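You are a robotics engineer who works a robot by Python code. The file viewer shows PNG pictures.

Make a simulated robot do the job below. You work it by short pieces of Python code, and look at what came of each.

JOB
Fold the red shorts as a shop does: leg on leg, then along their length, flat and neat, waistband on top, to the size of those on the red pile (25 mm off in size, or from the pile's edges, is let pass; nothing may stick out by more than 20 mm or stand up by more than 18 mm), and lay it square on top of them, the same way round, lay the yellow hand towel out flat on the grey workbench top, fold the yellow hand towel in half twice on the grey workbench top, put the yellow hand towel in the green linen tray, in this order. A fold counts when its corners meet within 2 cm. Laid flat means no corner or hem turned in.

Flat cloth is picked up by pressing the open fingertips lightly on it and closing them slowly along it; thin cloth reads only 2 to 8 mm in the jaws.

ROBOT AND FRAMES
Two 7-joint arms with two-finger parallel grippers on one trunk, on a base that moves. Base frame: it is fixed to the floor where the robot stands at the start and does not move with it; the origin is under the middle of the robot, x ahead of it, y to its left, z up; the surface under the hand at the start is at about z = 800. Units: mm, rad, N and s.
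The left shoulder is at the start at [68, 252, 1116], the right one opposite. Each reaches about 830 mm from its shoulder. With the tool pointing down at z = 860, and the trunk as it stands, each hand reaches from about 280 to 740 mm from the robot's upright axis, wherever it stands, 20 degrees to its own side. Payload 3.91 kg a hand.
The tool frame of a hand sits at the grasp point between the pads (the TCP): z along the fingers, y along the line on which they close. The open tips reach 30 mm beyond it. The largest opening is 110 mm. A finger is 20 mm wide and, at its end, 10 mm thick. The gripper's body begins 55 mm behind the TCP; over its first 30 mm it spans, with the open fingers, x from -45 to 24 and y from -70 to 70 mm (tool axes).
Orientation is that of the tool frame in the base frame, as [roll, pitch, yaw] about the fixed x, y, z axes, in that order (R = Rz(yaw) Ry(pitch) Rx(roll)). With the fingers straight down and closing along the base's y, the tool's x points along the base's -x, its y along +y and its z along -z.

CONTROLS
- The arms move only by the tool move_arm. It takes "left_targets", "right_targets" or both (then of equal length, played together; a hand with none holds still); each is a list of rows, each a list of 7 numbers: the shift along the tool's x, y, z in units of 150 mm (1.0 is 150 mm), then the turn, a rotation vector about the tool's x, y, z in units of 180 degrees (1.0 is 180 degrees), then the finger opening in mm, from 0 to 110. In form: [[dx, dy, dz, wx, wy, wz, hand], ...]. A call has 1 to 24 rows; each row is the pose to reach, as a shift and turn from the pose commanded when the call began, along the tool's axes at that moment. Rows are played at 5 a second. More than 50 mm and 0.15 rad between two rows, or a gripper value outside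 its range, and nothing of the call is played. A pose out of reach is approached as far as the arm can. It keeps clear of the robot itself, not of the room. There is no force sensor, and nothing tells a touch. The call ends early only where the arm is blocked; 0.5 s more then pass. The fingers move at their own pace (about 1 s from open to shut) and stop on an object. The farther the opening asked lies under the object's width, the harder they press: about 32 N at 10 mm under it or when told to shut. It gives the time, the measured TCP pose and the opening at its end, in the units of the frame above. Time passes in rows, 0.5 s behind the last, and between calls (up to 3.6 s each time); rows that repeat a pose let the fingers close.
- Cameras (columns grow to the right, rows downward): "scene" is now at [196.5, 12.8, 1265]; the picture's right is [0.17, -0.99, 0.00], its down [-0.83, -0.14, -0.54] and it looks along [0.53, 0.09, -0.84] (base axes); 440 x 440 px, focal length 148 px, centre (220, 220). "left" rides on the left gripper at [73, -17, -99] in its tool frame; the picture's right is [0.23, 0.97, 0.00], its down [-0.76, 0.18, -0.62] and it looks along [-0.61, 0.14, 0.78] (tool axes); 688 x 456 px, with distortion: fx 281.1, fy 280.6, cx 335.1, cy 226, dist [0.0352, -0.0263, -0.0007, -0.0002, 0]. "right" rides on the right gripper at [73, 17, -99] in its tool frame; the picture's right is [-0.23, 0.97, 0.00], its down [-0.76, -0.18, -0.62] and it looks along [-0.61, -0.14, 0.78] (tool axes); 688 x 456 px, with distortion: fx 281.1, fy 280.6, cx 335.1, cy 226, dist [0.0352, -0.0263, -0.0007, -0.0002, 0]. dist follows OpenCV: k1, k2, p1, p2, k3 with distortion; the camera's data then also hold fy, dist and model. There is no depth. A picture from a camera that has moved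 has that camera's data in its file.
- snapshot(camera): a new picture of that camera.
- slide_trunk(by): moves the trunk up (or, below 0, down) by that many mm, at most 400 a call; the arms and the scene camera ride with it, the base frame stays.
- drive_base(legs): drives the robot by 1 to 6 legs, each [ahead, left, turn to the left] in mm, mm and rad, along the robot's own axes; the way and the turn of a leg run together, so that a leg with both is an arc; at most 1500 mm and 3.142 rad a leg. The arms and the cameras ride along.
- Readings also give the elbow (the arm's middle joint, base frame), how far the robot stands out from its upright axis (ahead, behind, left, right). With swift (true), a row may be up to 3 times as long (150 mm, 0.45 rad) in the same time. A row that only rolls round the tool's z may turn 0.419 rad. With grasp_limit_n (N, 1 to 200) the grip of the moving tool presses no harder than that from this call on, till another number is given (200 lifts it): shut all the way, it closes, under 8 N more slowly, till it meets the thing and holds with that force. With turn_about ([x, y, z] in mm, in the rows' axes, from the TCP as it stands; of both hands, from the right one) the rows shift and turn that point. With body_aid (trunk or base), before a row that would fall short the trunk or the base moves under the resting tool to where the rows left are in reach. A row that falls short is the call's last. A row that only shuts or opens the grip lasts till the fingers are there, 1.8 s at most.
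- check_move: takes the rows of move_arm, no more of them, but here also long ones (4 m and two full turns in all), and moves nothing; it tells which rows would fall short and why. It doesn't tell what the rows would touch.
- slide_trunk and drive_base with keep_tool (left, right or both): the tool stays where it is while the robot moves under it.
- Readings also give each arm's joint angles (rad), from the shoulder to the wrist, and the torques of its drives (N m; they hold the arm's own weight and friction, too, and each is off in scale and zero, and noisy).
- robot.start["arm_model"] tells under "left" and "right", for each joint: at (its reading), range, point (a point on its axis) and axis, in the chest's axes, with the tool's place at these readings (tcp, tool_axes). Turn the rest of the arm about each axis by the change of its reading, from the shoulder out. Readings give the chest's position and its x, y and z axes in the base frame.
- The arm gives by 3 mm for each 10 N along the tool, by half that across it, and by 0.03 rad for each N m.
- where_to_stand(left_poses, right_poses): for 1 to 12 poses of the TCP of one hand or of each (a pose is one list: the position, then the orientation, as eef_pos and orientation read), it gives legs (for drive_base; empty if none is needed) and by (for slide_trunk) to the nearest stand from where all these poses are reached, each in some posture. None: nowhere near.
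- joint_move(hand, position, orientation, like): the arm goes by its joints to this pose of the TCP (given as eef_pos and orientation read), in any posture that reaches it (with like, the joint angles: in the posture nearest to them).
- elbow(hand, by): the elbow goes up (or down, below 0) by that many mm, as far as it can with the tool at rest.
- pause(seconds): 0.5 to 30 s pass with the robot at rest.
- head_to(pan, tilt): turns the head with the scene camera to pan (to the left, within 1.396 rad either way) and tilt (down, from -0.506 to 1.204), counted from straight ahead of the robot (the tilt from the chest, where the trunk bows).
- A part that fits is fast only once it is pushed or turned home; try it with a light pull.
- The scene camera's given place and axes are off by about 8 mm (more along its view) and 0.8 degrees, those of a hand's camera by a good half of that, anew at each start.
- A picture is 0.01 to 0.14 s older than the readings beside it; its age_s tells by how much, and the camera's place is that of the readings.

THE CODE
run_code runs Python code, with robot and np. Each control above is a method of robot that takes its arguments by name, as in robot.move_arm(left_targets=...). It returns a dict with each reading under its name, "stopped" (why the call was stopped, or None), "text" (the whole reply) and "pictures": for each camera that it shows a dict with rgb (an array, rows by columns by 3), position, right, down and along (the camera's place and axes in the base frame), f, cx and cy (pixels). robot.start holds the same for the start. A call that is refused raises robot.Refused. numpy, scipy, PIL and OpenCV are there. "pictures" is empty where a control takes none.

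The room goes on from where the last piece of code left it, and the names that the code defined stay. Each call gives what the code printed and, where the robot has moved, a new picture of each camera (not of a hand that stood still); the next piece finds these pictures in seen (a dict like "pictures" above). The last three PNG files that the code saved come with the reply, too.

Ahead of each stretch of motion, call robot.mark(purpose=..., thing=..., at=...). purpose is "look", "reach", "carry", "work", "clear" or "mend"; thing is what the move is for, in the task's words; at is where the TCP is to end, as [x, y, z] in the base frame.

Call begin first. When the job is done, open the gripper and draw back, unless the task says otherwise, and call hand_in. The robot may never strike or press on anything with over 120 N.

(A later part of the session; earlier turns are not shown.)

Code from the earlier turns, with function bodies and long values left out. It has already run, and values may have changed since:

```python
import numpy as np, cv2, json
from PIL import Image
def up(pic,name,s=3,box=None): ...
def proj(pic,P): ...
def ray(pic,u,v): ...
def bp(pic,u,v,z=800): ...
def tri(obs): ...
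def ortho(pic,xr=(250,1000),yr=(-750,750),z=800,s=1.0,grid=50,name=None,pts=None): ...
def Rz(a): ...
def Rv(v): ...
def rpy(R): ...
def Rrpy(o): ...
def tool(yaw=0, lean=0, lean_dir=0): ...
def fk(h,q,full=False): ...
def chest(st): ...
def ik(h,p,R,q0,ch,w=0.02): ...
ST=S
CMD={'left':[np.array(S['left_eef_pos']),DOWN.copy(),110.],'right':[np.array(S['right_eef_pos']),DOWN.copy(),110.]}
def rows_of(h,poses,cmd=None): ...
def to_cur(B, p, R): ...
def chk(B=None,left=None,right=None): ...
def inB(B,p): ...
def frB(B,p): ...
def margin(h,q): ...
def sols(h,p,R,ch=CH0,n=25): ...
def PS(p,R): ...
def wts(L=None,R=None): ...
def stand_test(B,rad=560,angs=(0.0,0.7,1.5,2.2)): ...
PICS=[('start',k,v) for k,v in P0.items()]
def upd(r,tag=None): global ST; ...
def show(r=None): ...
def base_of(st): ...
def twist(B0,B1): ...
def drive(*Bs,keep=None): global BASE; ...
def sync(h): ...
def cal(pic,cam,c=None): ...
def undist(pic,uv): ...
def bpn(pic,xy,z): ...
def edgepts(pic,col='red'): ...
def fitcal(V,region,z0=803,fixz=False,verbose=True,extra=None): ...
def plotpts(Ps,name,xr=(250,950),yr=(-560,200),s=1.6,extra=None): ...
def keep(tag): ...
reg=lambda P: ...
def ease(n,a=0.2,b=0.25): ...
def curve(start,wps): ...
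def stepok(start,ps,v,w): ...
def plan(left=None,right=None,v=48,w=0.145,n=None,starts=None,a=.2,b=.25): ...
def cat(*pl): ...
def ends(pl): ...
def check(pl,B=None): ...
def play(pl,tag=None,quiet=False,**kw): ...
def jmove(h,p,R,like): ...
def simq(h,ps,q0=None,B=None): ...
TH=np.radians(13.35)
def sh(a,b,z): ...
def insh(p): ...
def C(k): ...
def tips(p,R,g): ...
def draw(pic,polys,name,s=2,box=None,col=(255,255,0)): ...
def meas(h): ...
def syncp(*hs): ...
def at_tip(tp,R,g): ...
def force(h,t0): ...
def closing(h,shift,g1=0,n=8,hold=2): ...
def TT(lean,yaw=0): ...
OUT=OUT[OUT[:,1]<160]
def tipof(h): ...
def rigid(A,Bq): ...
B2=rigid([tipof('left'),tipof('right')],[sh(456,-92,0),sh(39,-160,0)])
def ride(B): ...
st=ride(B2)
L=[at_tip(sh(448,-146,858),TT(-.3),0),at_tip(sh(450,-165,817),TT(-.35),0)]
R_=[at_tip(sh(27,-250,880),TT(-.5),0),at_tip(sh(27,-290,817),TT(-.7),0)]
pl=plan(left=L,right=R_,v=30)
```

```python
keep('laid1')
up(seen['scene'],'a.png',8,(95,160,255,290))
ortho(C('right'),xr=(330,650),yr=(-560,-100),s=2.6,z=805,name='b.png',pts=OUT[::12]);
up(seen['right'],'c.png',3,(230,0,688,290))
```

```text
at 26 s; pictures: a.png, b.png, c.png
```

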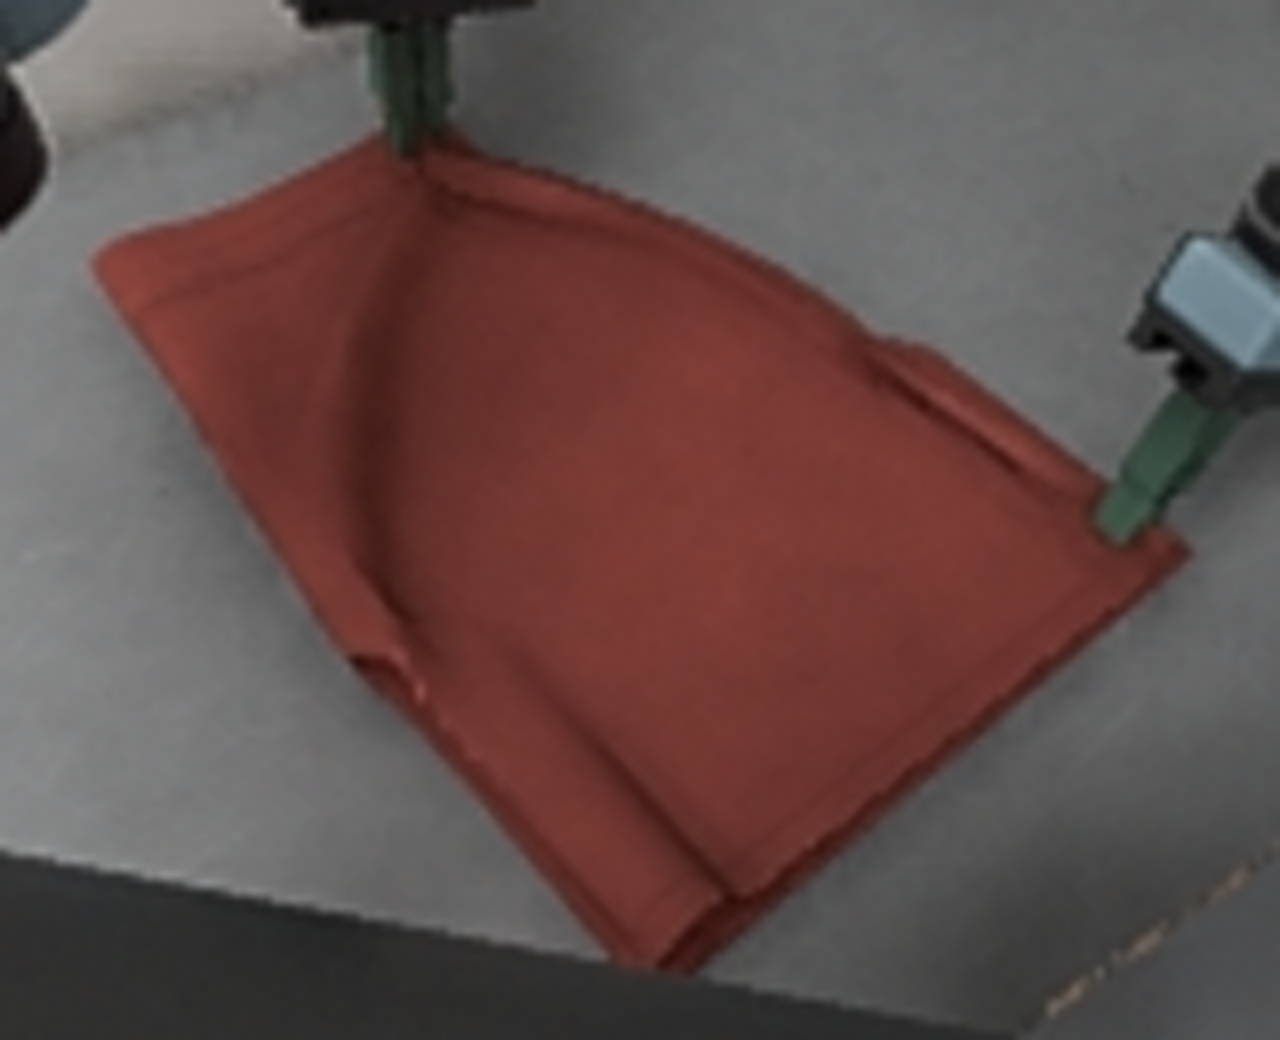

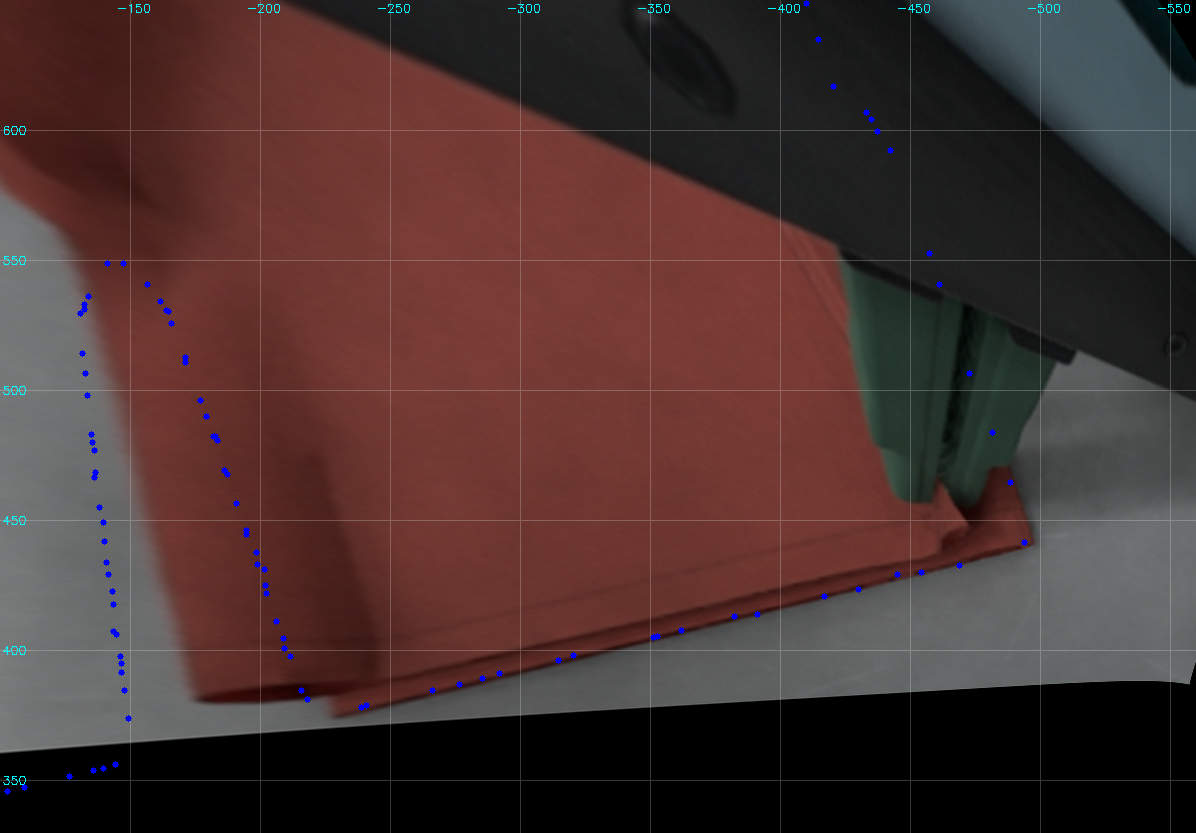

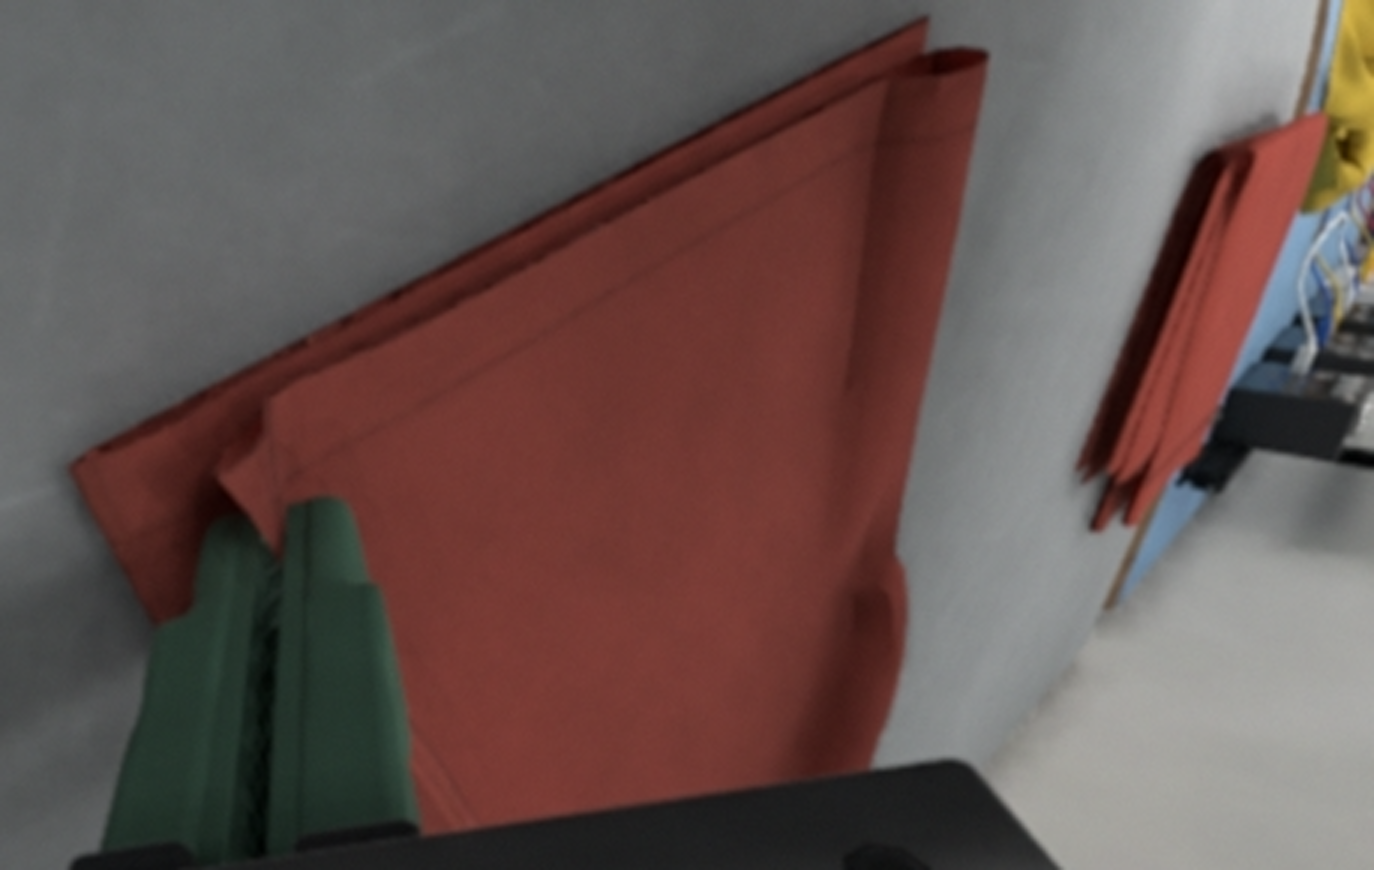

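```python
syncp()
p1=plan(left=[at_tip(sh(451,-168,816),TT(-.35),0)],right=[at_tip(sh(23,-303,817),TT(-.7),0)],n=3)
p2=plan(left=[at_tip(sh(451,-172,820),TT(-.35),32)],right=[at_tip(sh(23,-305,822),TT(-.7),28)],n=3,starts=ends(p1),a=.01,b=.01)
p3=plan(left=[at_tip(sh(449,-182,862),TT(-.3),40),at_tip(sh(400,-150,930),TT(0),60)],right=[at_tip(sh(23,-332,858),TT(-.6),34),at_tip(sh(50,-350,930),TT(-.1),60)],starts=ends(p2),v=35)
pl=cat(p1,p2,p3);check(pl)
if 'every row' in chk(left=pl['left'],right=pl['right'])['text']:
    robot.mark(purpose='clear',thing='red shorts',at=list(map(float,pl['left'][-1][0])))
    play(pl)
```

```text
rows 12 | every row is in reach
stopped: None t 28.7
left [ 790.6 -240.4  961.6] err [ 0.8 -0.3  1.6] [-0.003  0.    -0.002] gap 60.4 q [ 2.11  0.9  -1.54  1.37 -1.56  1.64 -1.8 ] el [629.9, 23.8, 1130.9]
right [ 493.2 -519.6  959.4] err [-3.  -1.2 -0.5] [ 0.    -0.002 -0.004] gap 62.8 q [ 2.    0.26 -1.39  1.49  1.58 -1.7   0.36] el [228.1, -680.1, 1100.0]
base [  92.578 -192.595   -0.642] [91.8, -196.3, -0.641] chest [134.6, -223.8, 1126.8]
at 29 s; pictures: scene, right, left
```

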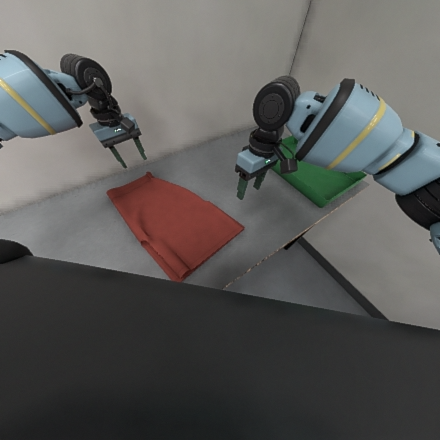

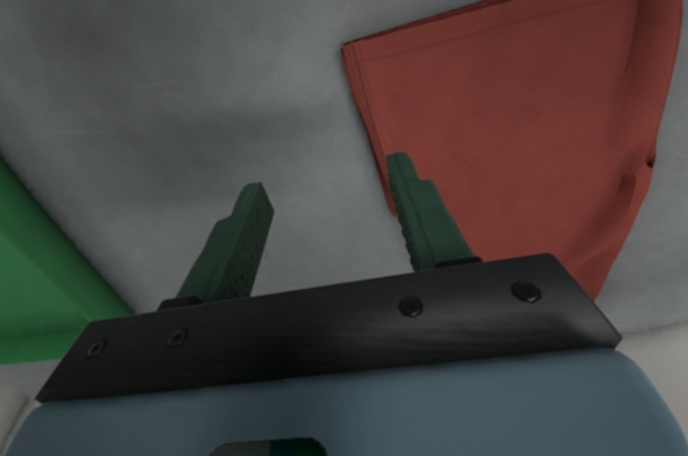

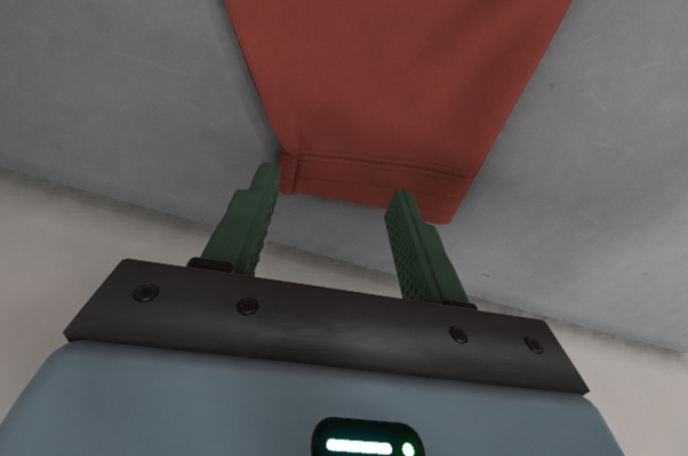

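```python
keep('fold1')
up(seen['scene'],'a.png',8,(95,160,255,290))
up(seen['left'],'b.png',5,(230,90,500,250))
ortho(C('scene'),xr=(330,930),yr=(-560,0),s=2,z=808,name='c.png',pts=OUT[::12]);
```

```text
at 29 s; pictures: a.png, b.png, c.png
```

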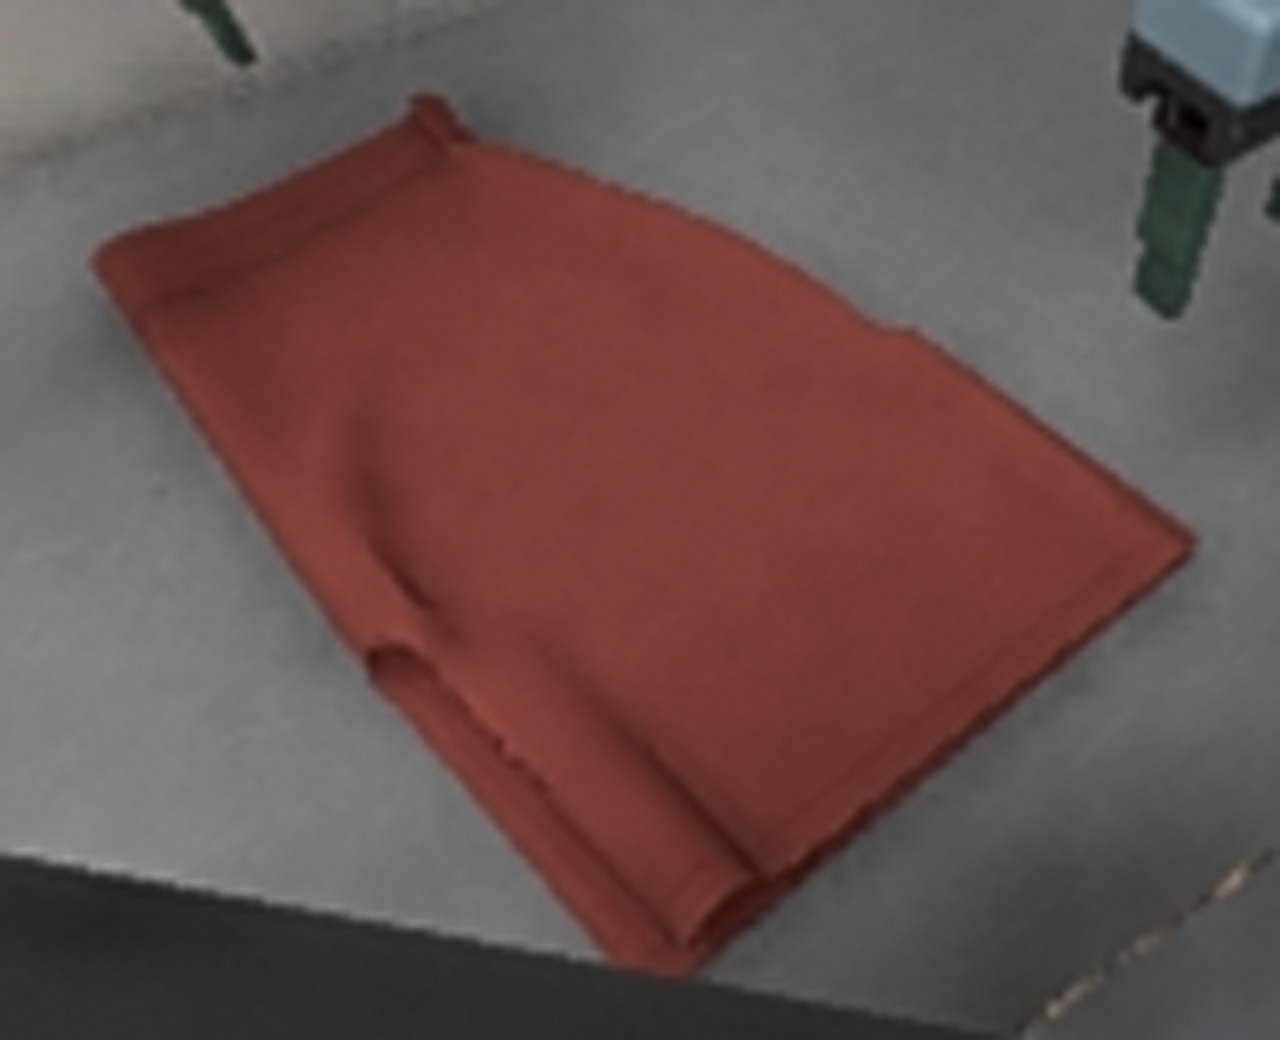

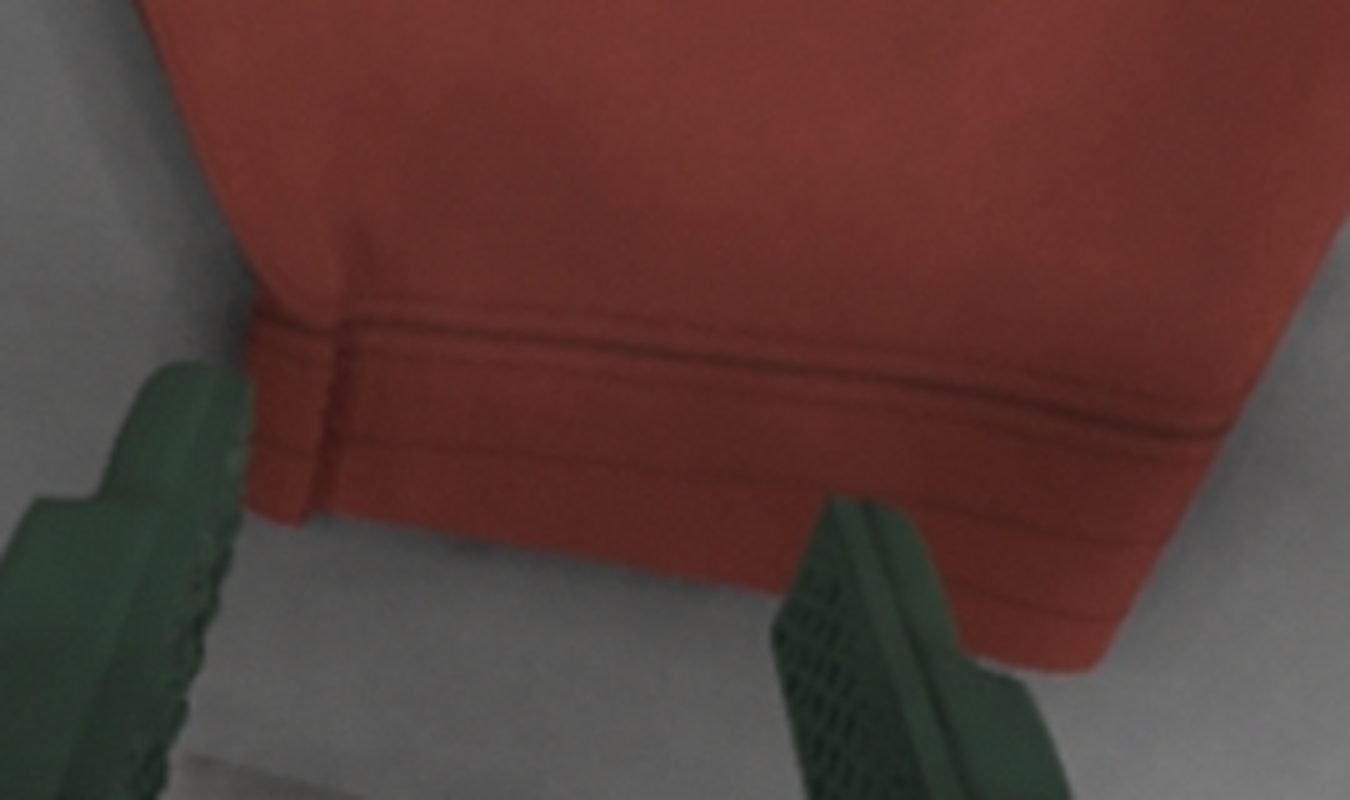

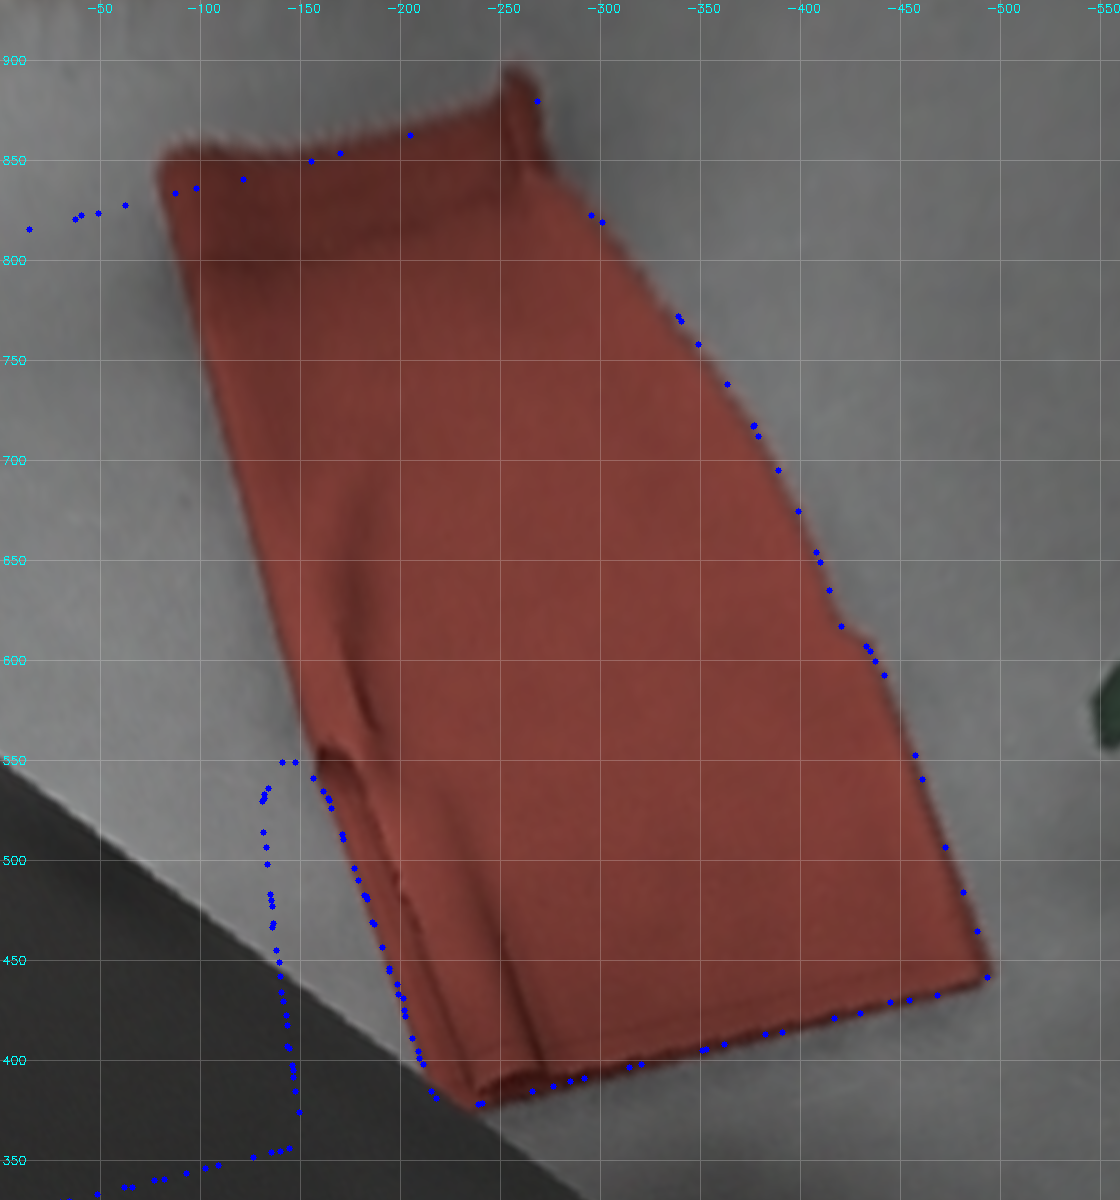

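```python
def PC(tag,cam): return [cal(v,k) for t,k,v in PICS if t==tag and k==cam][-1]
def T3d(*obs):
    P,e=tri(list(obs));print(P.round(1),'sh',insh(P).round(1),e);return P
T3d((C('left'),290,194.5),(C('scene'),147.5,171.5))
T3d((C('left'),447,223),(C('scene'),108,190.3))
T3d((C('left'),296,155),(C('scene'),151,177.5))
print('inner roll')
T3d((PC('laid1','right'),557,17),(PC('laid1','scene'),95+655/8,160+925/8))
up(PC('laid1','right'),'a.png',12,(490,0,580,70))
up(C('right'),'b.png',5,(560,0,688,260))
up(PC('lift1','right'),'c.png',5,(460,100,688,320))
```

```text
[ 868.8 -256.7  826.5] sh [ 473.  -184.4] [array([-4. , -1.9]), array([-1. ,  0.2])]
[828.  -94.1 827.7] sh [470.8 -16.8] [array([-1.1, -1.5]), array([-0.6, -0.2])]
[ 830.7 -263.3  820.5] sh [ 434.4 -182. ] [array([-1.8, -0.8]), array([-0.4,  0.1])]
inner roll
[ 386.9 -234.1  823.6] sh [  9.3 -51.1] [array([0.5, 3.9]), array([0.5, 0.9])]
at 29 s; pictures: a.png, b.png, c.png
```

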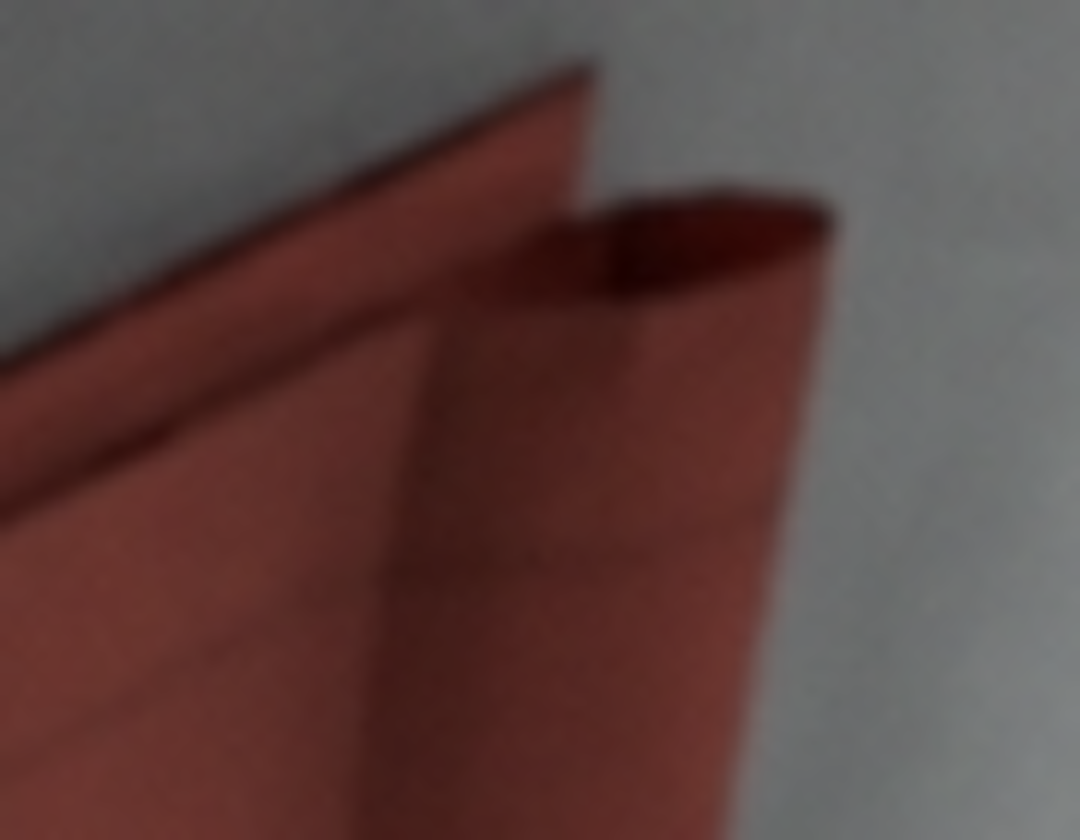

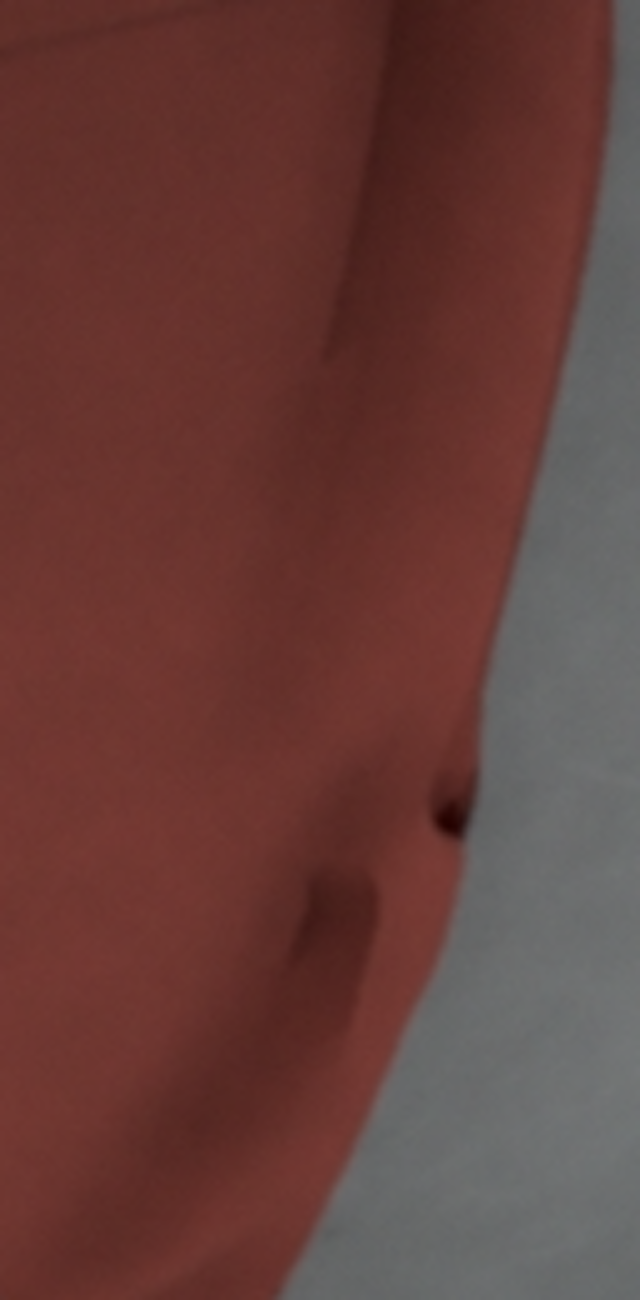

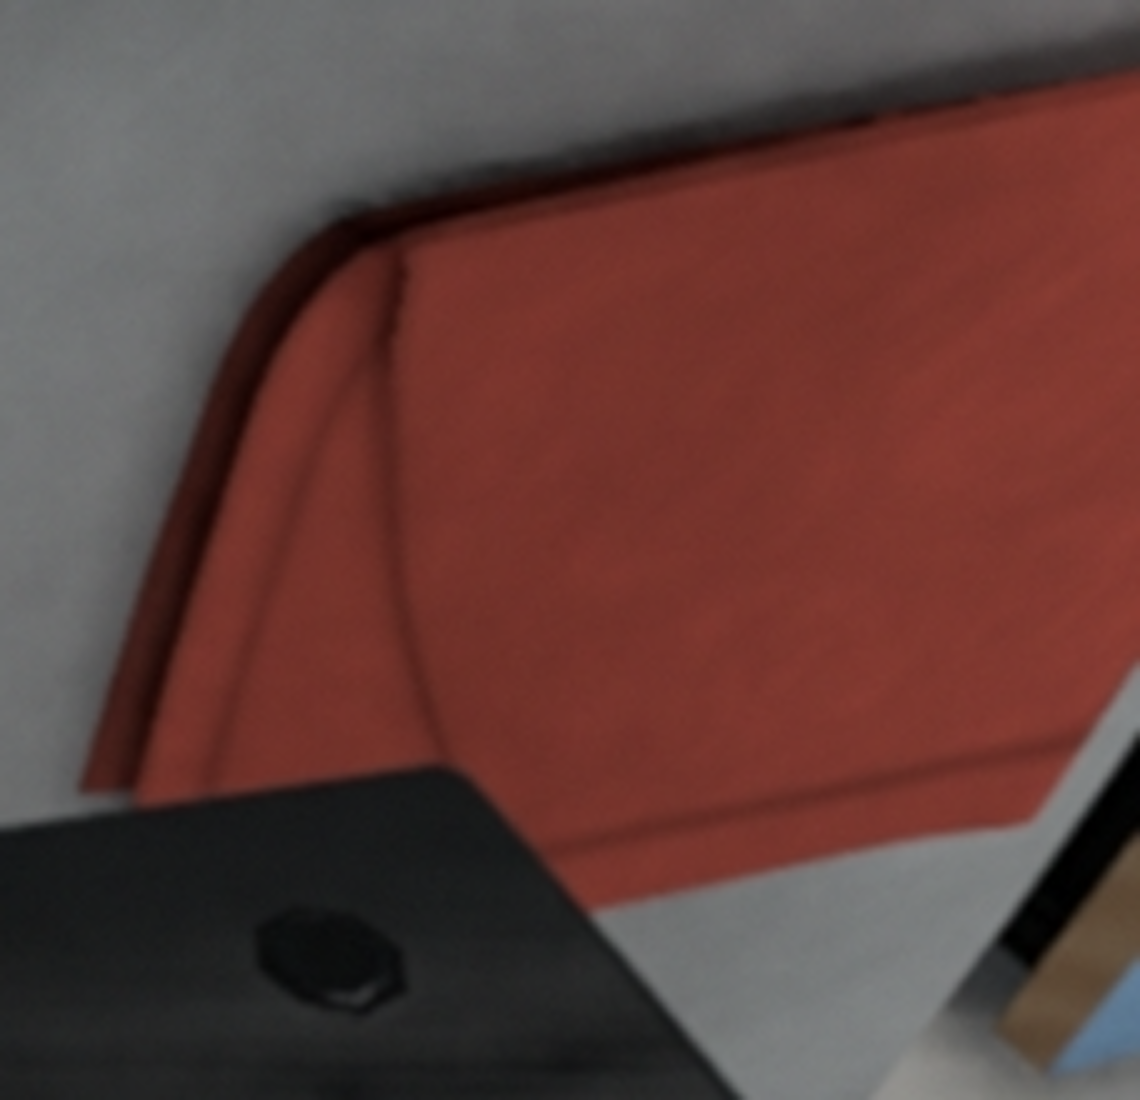

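```python
def px(box,s,u,v): return (box[0]+u/s-.5,box[1]+v/s-.5)
s0=PC('start','scene');l0=PC('start','left');r1=PC('lift1','right')
T3d((s0,*px((80,150),8,355,163)),(l0,*px((400,80),4,725,785)),(r1,*px((460,100),5,1030,822)))
T3d((s0,*px((80,150),8,730,612)),(l0,*px((400,80),4,465,145)),(r1,*px((460,100),5,405,255)))
T3d((s0,*px((80,150),8,325,213)),(l0,*px((400,80),4,785,722)),(r1,*px((460,100),5,1088,735)))
T3d((s0,*px((80,150),8,900,335)),(r1,*px((460,100),5,80,790)))
ims=[ortho(p,xr=(360,720),yr=(170,590),s=2,z=830,grid=20) for p in (s0,l0,r1)]
Image.fromarray(np.hstack(ims[:2])).save('a.png');Image.fromarray(ims[2]).save('b.png')
```

```text
[648.5 514.2 828.3] sh [436.7 616.5] [array([-0.1,  0. ]), array([ 0.2, -0.1]), array([-0.3,  0.2])]
[411.8 215.7 826.7] sh [137.4 380.7] [array([ 0. , -0.2]), array([ 1. , -0.1]), array([-1.2, -0.3])]
[604.8 504.7 831.8] sh [392.  617.4] [array([0.1, 0.1]), array([-0.1,  0.3]), array([ 0.3, -0. ])]
[601.7 197.8 797.4] sh [318.1 319.5] [array([-0.,  0.]), array([-0. ,  0.1])]
at 29 s; pictures: a.png, b.png
```

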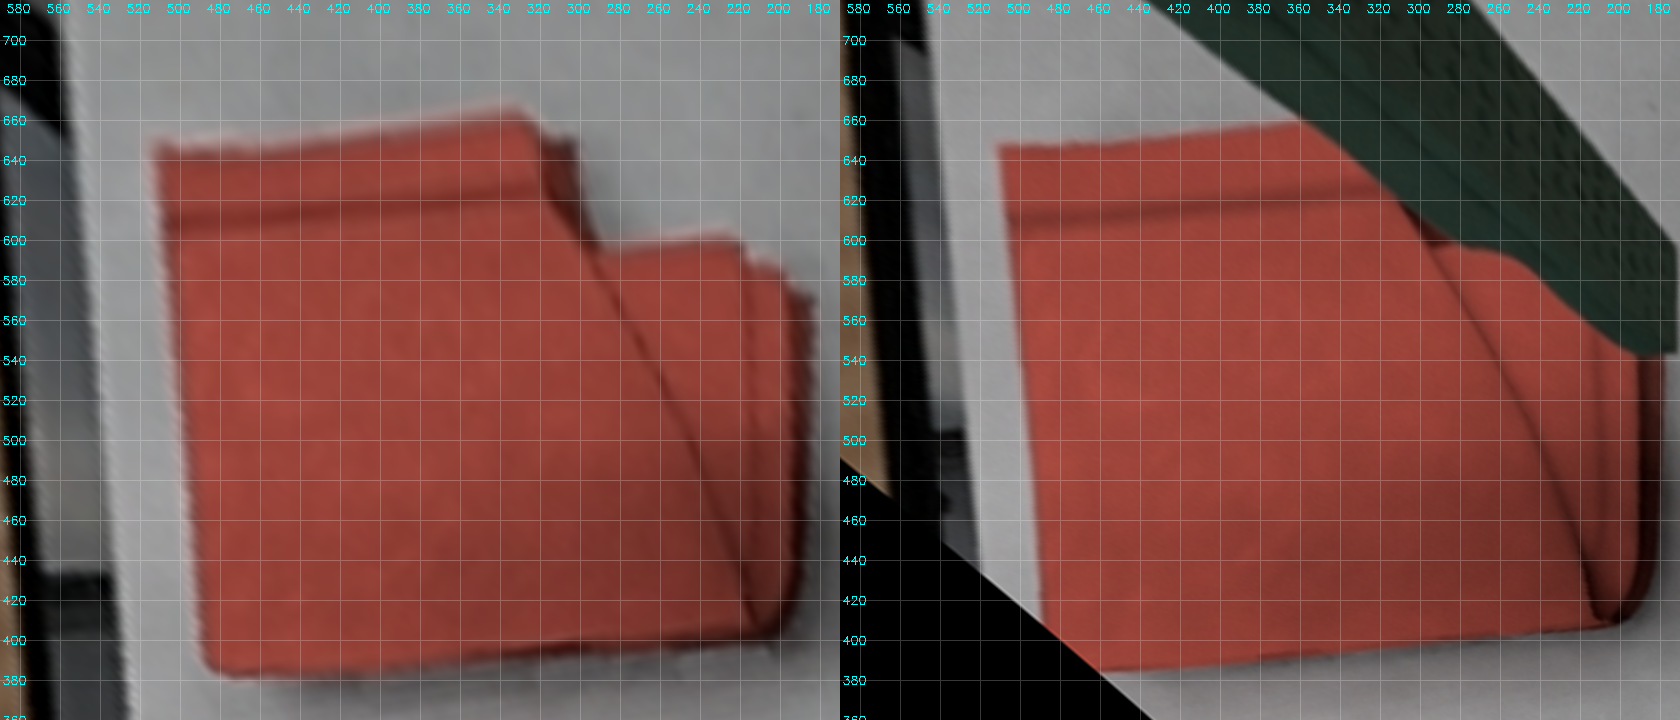

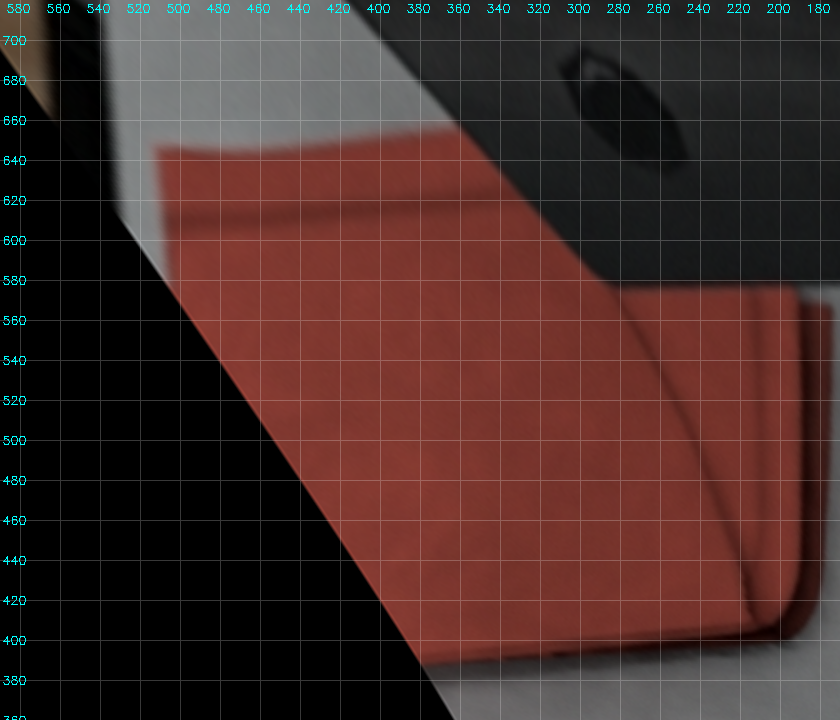

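```python
PH=np.radians(5.3);Up=np.array([np.cos(PH),np.sin(PH),0]);Vp=np.array([-np.sin(PH),np.cos(PH),0]);Op=np.array([381,486,0])
def pp(a,b,z): return Op+a*Up+b*Vp+[0,0,z]
def inpp(p): d=np.asarray(p)[...,:2]-Op[:2];return np.stack([d@Up[:2],d@Vp[:2]],-1)
def TL(ax,lean=0): return tool(ax-np.pi/2,lean,ax+np.pi)
def TR(ax,lean=0): return tool(ax+np.pi/2,lean,ax+np.pi)
def rideB(st,Ba,Bb): return {h:[frB(Bb,inB(Ba,st[h][0])),Rz(Bb[2]-Ba[2])@st[h][1],st[h][2]] for h in st}
def rep(h,res,step=4):
    qs=np.array([q for q,e in res]);es=np.array([e for q,e in res])
    print(h,'maxerr',es.max().round(1),'minmargin',np.min([margin(h,q) for q in qs],0).round(2),'maxstep',np.abs(np.diff(qs,axis=0)).max().round(2),'end',qs[-1].round(2));return qs[-1]
B3=np.array([110,-330,0.15]);B4=np.array([-50,310,0.09])
st=ride(B3)
pa=plan(left=[at_tip(sh(207,-60,870),TL(TH),90),at_tip(sh(207,-60,805),TL(TH),90)],right=[at_tip(sh(207,-262,870),TR(TH),90),at_tip(sh(207,-262,805),TR(TH),90)],starts=st)
pb=plan(left=[at_tip(sh(207,-60,950),TL(TH,.2),0),at_tip(sh(207,-60,1095),TL(TH,.6),0)],right=[at_tip(sh(207,-262,950),TR(TH,.2),0),at_tip(sh(207,-262,1095),TR(TH,.6),0)],starts=ends(pa))
st4=rideB(ends(pb),B3,B4)
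W=[(300,1075,.75),(230,1030,.8),(110,915,.95),(35,850,1.05)]
pc=plan(left=[at_tip(pp(a,-55,z),TL(PH,l),0) for a,z,l in W],right=[at_tip(pp(a,-257,z),TR(PH,l),0) for a,z,l in W],starts=st4)
for h in CMD:
    q=rep(h,simq(h,pa[h],B=B3));q=rep(h,simq(h,pb[h],q,B=B3));q=rep(h,simq(h,pc[h],q,B=B4))
def relB(pl,B): return {h:[(*to_cur(B,p,R),g) for p,R,g in ps] for h,ps in pl.items()}
check(relB(pa,B3));check(cat(relB(pa,B3),relB(pb,B3),relB(pc,B4)))
print({h:inpp(st4[h][0]).round() for h in CMD})
```

```text
left maxerr 41.0 minmargin [0.6  0.63 0.34 0.63 1.27 0.37 0.02] maxstep 0.15 end [ 2.36  0.23 -2.23  1.84 -1.57  0.94 -2.98]
left maxerr 33.3 minmargin [0.19 0.65 0.38 0.47 1.29 0.59 0.02] maxstep 0.12 end [ 2.78  0.39 -1.8   2.04 -1.57  1.41 -2.98]
left maxerr 55.0 minmargin [0.02 0.33 0.02 0.23 0.24 0.52 0.02] maxstep 0.22 end [ 2.47 -0.08 -2.54  2.29 -2.63  1.49 -1.96]
right maxerr 0.0 minmargin [0.96 0.66 1.05 0.73 1.27 0.3  2.51] maxstep 0.06 end [ 1.82  0.58 -1.52  1.75  1.35 -1.52 -0.49]
right maxerr 0.0 minmargin [0.71 1.   1.06 0.38 1.44 0.27 2.53] maxstep 0.07 end [ 2.26  0.68 -1.25  2.13  1.34 -1.73 -0.27]
right maxerr 0.0 minmargin [0.71 0.74 0.75 0.16 1.54 0.29 2.31] maxstep 0.19 end [ 1.69  0.62 -1.82  2.35 -0.   -1.71  0.2 ]
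rows 22 | left hand would fall short: row 17, 18, 19, 20, 21, 22 (row 17: joint 7 at its end (1 is at the shoulder); short by 7.0 mm and 0.122 rad; the last pose is in reach with the trunk moved by 50.0 mm; with body_aid the robot looks for a place from which the rows are in reach)
rows 53 | left hand would fall short: row 8, 9, 10, 11, 12, 13, 14, 15, 16, 17, 18, 19, 20 (row 8: joint 7 at its end (1 is at the shoulder); short by 6.0 mm and 0.105 rad; another posture of the arm reaches the last pose; with body_aid the robot looks for a place from which the rows are in reach)
{'left': array([ 24., -77.]), 'right': array([  40., -278.])}
at 29 s; pictures: scene
```

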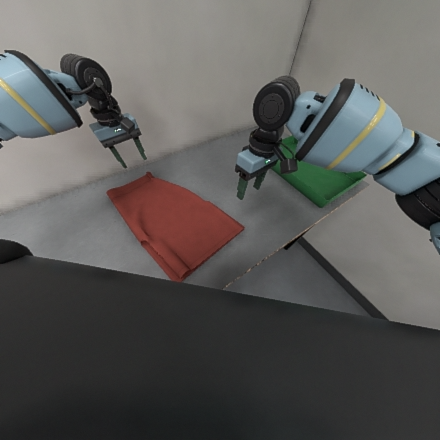

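```python
TL=TR
B3=np.array([90,-300,0.15]);B4=np.array([-70,320,0.09])
st=ride(B3)
pa=plan(left=[at_tip(sh(207,-60,870),TL(TH),90),at_tip(sh(207,-60,805),TL(TH),90)],right=[at_tip(sh(207,-262,870),TR(TH),90),at_tip(sh(207,-262,805),TR(TH),90)],starts=st)
pb=plan(left=[at_tip(sh(207,-60,950),TL(TH,.1),0),at_tip(sh(207,-60,1095),TL(TH,.4),0)],right=[at_tip(sh(207,-262,950),TR(TH,.1),0),at_tip(sh(207,-262,1095),TR(TH,.4),0)],starts=ends(pa))
st4=rideB(ends(pb),B3,B4)
W=[(280,1085,.6),(230,1030,.7),(110,915,.9),(35,850,1.0)]
pc=plan(left=[at_tip(pp(a,-55,z),TL(PH,l),0) for a,z,l in W],right=[at_tip(pp(a,-257,z),TR(PH,l),0) for a,z,l in W],starts=st4)
for h in CMD:
    q=rep(h,simq(h,pa[h],B=B3));q=rep(h,simq(h,pb[h],q,B=B3));q=rep(h,simq(h,pc[h],q,B=B4))
check(relB(pa,B3));check(cat(relB(pa,B3),relB(pb,B3),relB(pc,B4)))
print({h:inpp(st4[h][0]).round() for h in CMD})
```

```text
left maxerr 0.0 minmargin [0.86 0.68 0.9  0.84 1.15 0.37 1.27] maxstep 0.19 end [ 1.93  0.28 -1.66  1.57 -1.71  1.44 -0.18]
left maxerr 0.0 minmargin [0.55 0.69 0.92 0.75 1.17 0.26 2.84] maxstep 0.08 end [ 2.42  0.3  -1.42  1.76 -1.59  1.74 -0.03]
left maxerr 0.0 minmargin [0.55 0.52 0.52 0.3  0.02 0.28 2.24] maxstep 0.25 end [ 2.01  0.37 -2.04  2.22 -2.84  1.66  0.49]
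right maxerr 0.0 minmargin [0.96 0.67 1.06 0.76 1.27 0.29 2.42] maxstep 0.08 end [ 1.81  0.64 -1.5   1.71  1.36 -1.52 -0.58]
right maxerr 0.0 minmargin [0.7  1.05 1.08 0.58 1.35 0.23 2.43] maxstep 0.07 end [ 2.26  0.71 -1.24  1.94  1.51 -1.78 -0.45]
right maxerr 0.0 minmargin [0.71 0.68 0.8  0.19 1.38 0.24 2.15] maxstep 0.22 end [ 1.71  0.68 -1.76  2.32  0.09 -1.62  0.15]
rows 18 | every row is in reach
rows 48 | every row is in reach
{'left': array([ 25., -97.]), 'right': array([  41., -299.])}
at 29 s; pictures: scene
```

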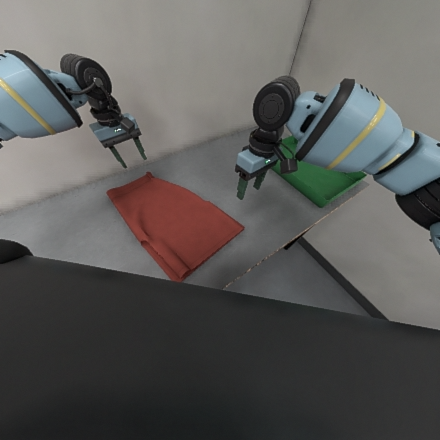

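```python
def TL(ax,lean=0): return tool(ax-np.pi/2,lean,ax+np.pi)
hl=at_tip(sh(207,-60,885),TL(TH),60);hr=at_tip(sh(207,-262,885),TR(TH),90)
robot.mark(purpose='reach',thing='red shorts',at=list(map(float,hr[0])))
drive(B3);syncp()
play(plan(right=[hr]))
q,e=ik('left',hl[0],hl[1],np.array([1.85,0.45,-1.5,1.6,1.36,-1.52,-0.5]),chest(ST));print(q.round(2),e)
robot.mark(purpose='reach',thing='red shorts',at=list(map(float,hl[0])))
try: jmove('left',hl[0],hl[1],q)
except robot.Refused as e: print('refused',e)
```

```text
stopped: None t 31.4
left [605.8 169.9 962. ] err [-0.3  1.7  2. ] [-0.003  0.     0.   ] gap 60.4 q [ 2.11  0.9  -1.54  1.37 -1.56  1.64 -1.8 ] el [303.9, 232.1, 1130.0]
right [ 602.2 -239.4  959.1] err [-1.1 -3.  -0.8] [ 0.003 -0.001 -0.002] gap 59.5 q [ 2.    0.26 -1.38  1.49  1.59 -1.7   0.36] el [528.7, -542.6, 1101.2]
base [ 8.98330e+01 -3.01134e+02  1.63000e-01] [91.1, -300.3, 0.164] chest [140.4, -293.1, 1126.5]
stopped: None t 33.4
left [605.8 170.1 961.9] err [ 0.   0.2 -0.1] [-0.003  0.     0.   ] gap 60.4 q [ 2.12  0.9  -1.54  1.37 -1.55  1.65 -1.8 ] el [302.3, 234.7, 1126.2]
right [ 626.8 -392.   915.5] err [-1.1  1.6  0.5] [ 0.007  0.002 -0.003] gap 92.5 q [ 1.94  0.67 -1.42  1.77  1.48 -1.65 -0.55] el [506.0, -673.6, 1081.7]
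base [ 8.98330e+01 -3.01134e+02  1.63000e-01] [91.1, -300.4, 0.164] chest [141.1, -294.2, 1126.1]
[ 1.95  0.27 -1.45  1.6   1.46 -1.66 -0.19] 9.30354476039332e-05
stopped: None t 38.9
left [ 581.8 -198.9  915.9] err [ 0.5 -1.8  0.9] [ 0.    -0.006 -0.002] gap 60.4 q [ 1.93  0.27 -1.43  1.6   1.43 -1.68 -0.19] el [431.7, 70.1, 1075.9]
right [ 627.  -391.8  915.5] err [-0.9  1.8  0.5] [ 0.007  0.002 -0.003] gap 89.6 q [ 1.93  0.67 -1.43  1.77  1.48 -1.64 -0.55] el [500.9, -674.0, 1083.6]
base [ 8.98330e+01 -3.01134e+02  1.63000e-01] [91.1, -300.4, 0.164] chest [140.8, -293.0, 1127.5]
at 39 s; pictures: scene, right, left
```

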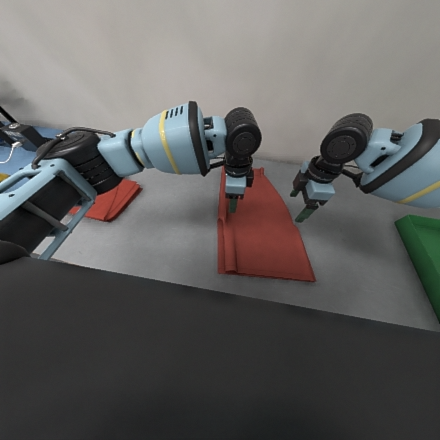

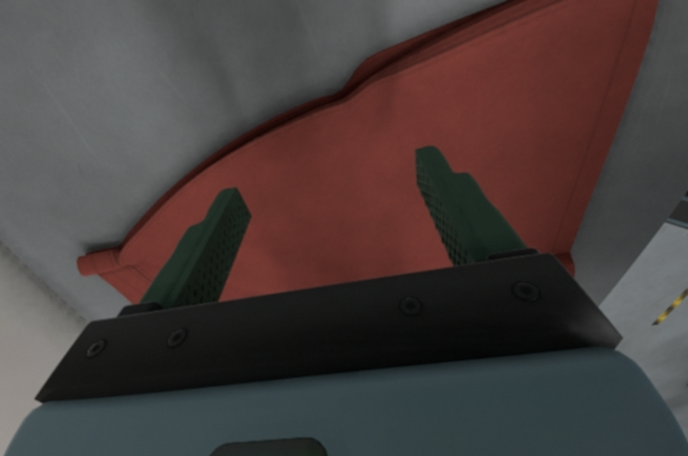

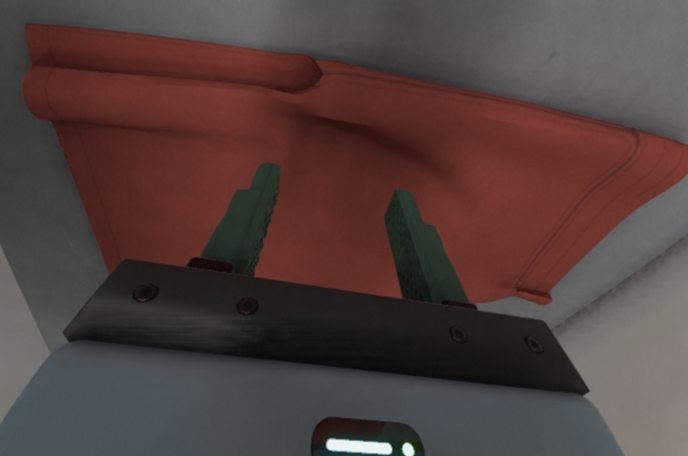

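```python
keep('hover2')
draw(C('left'),tips(sh(207,-62,840),TL(TH),90),'a.png',3,(0,0,500,230))
draw(C('right'),tips(sh(207,-262,838),TR(TH),90),'b.png',3,(50,0,560,310))
up(seen['left'],'c.png',6,(470,100,688,320))
```

```text
at 39 s; pictures: a.png, b.png, c.png
```

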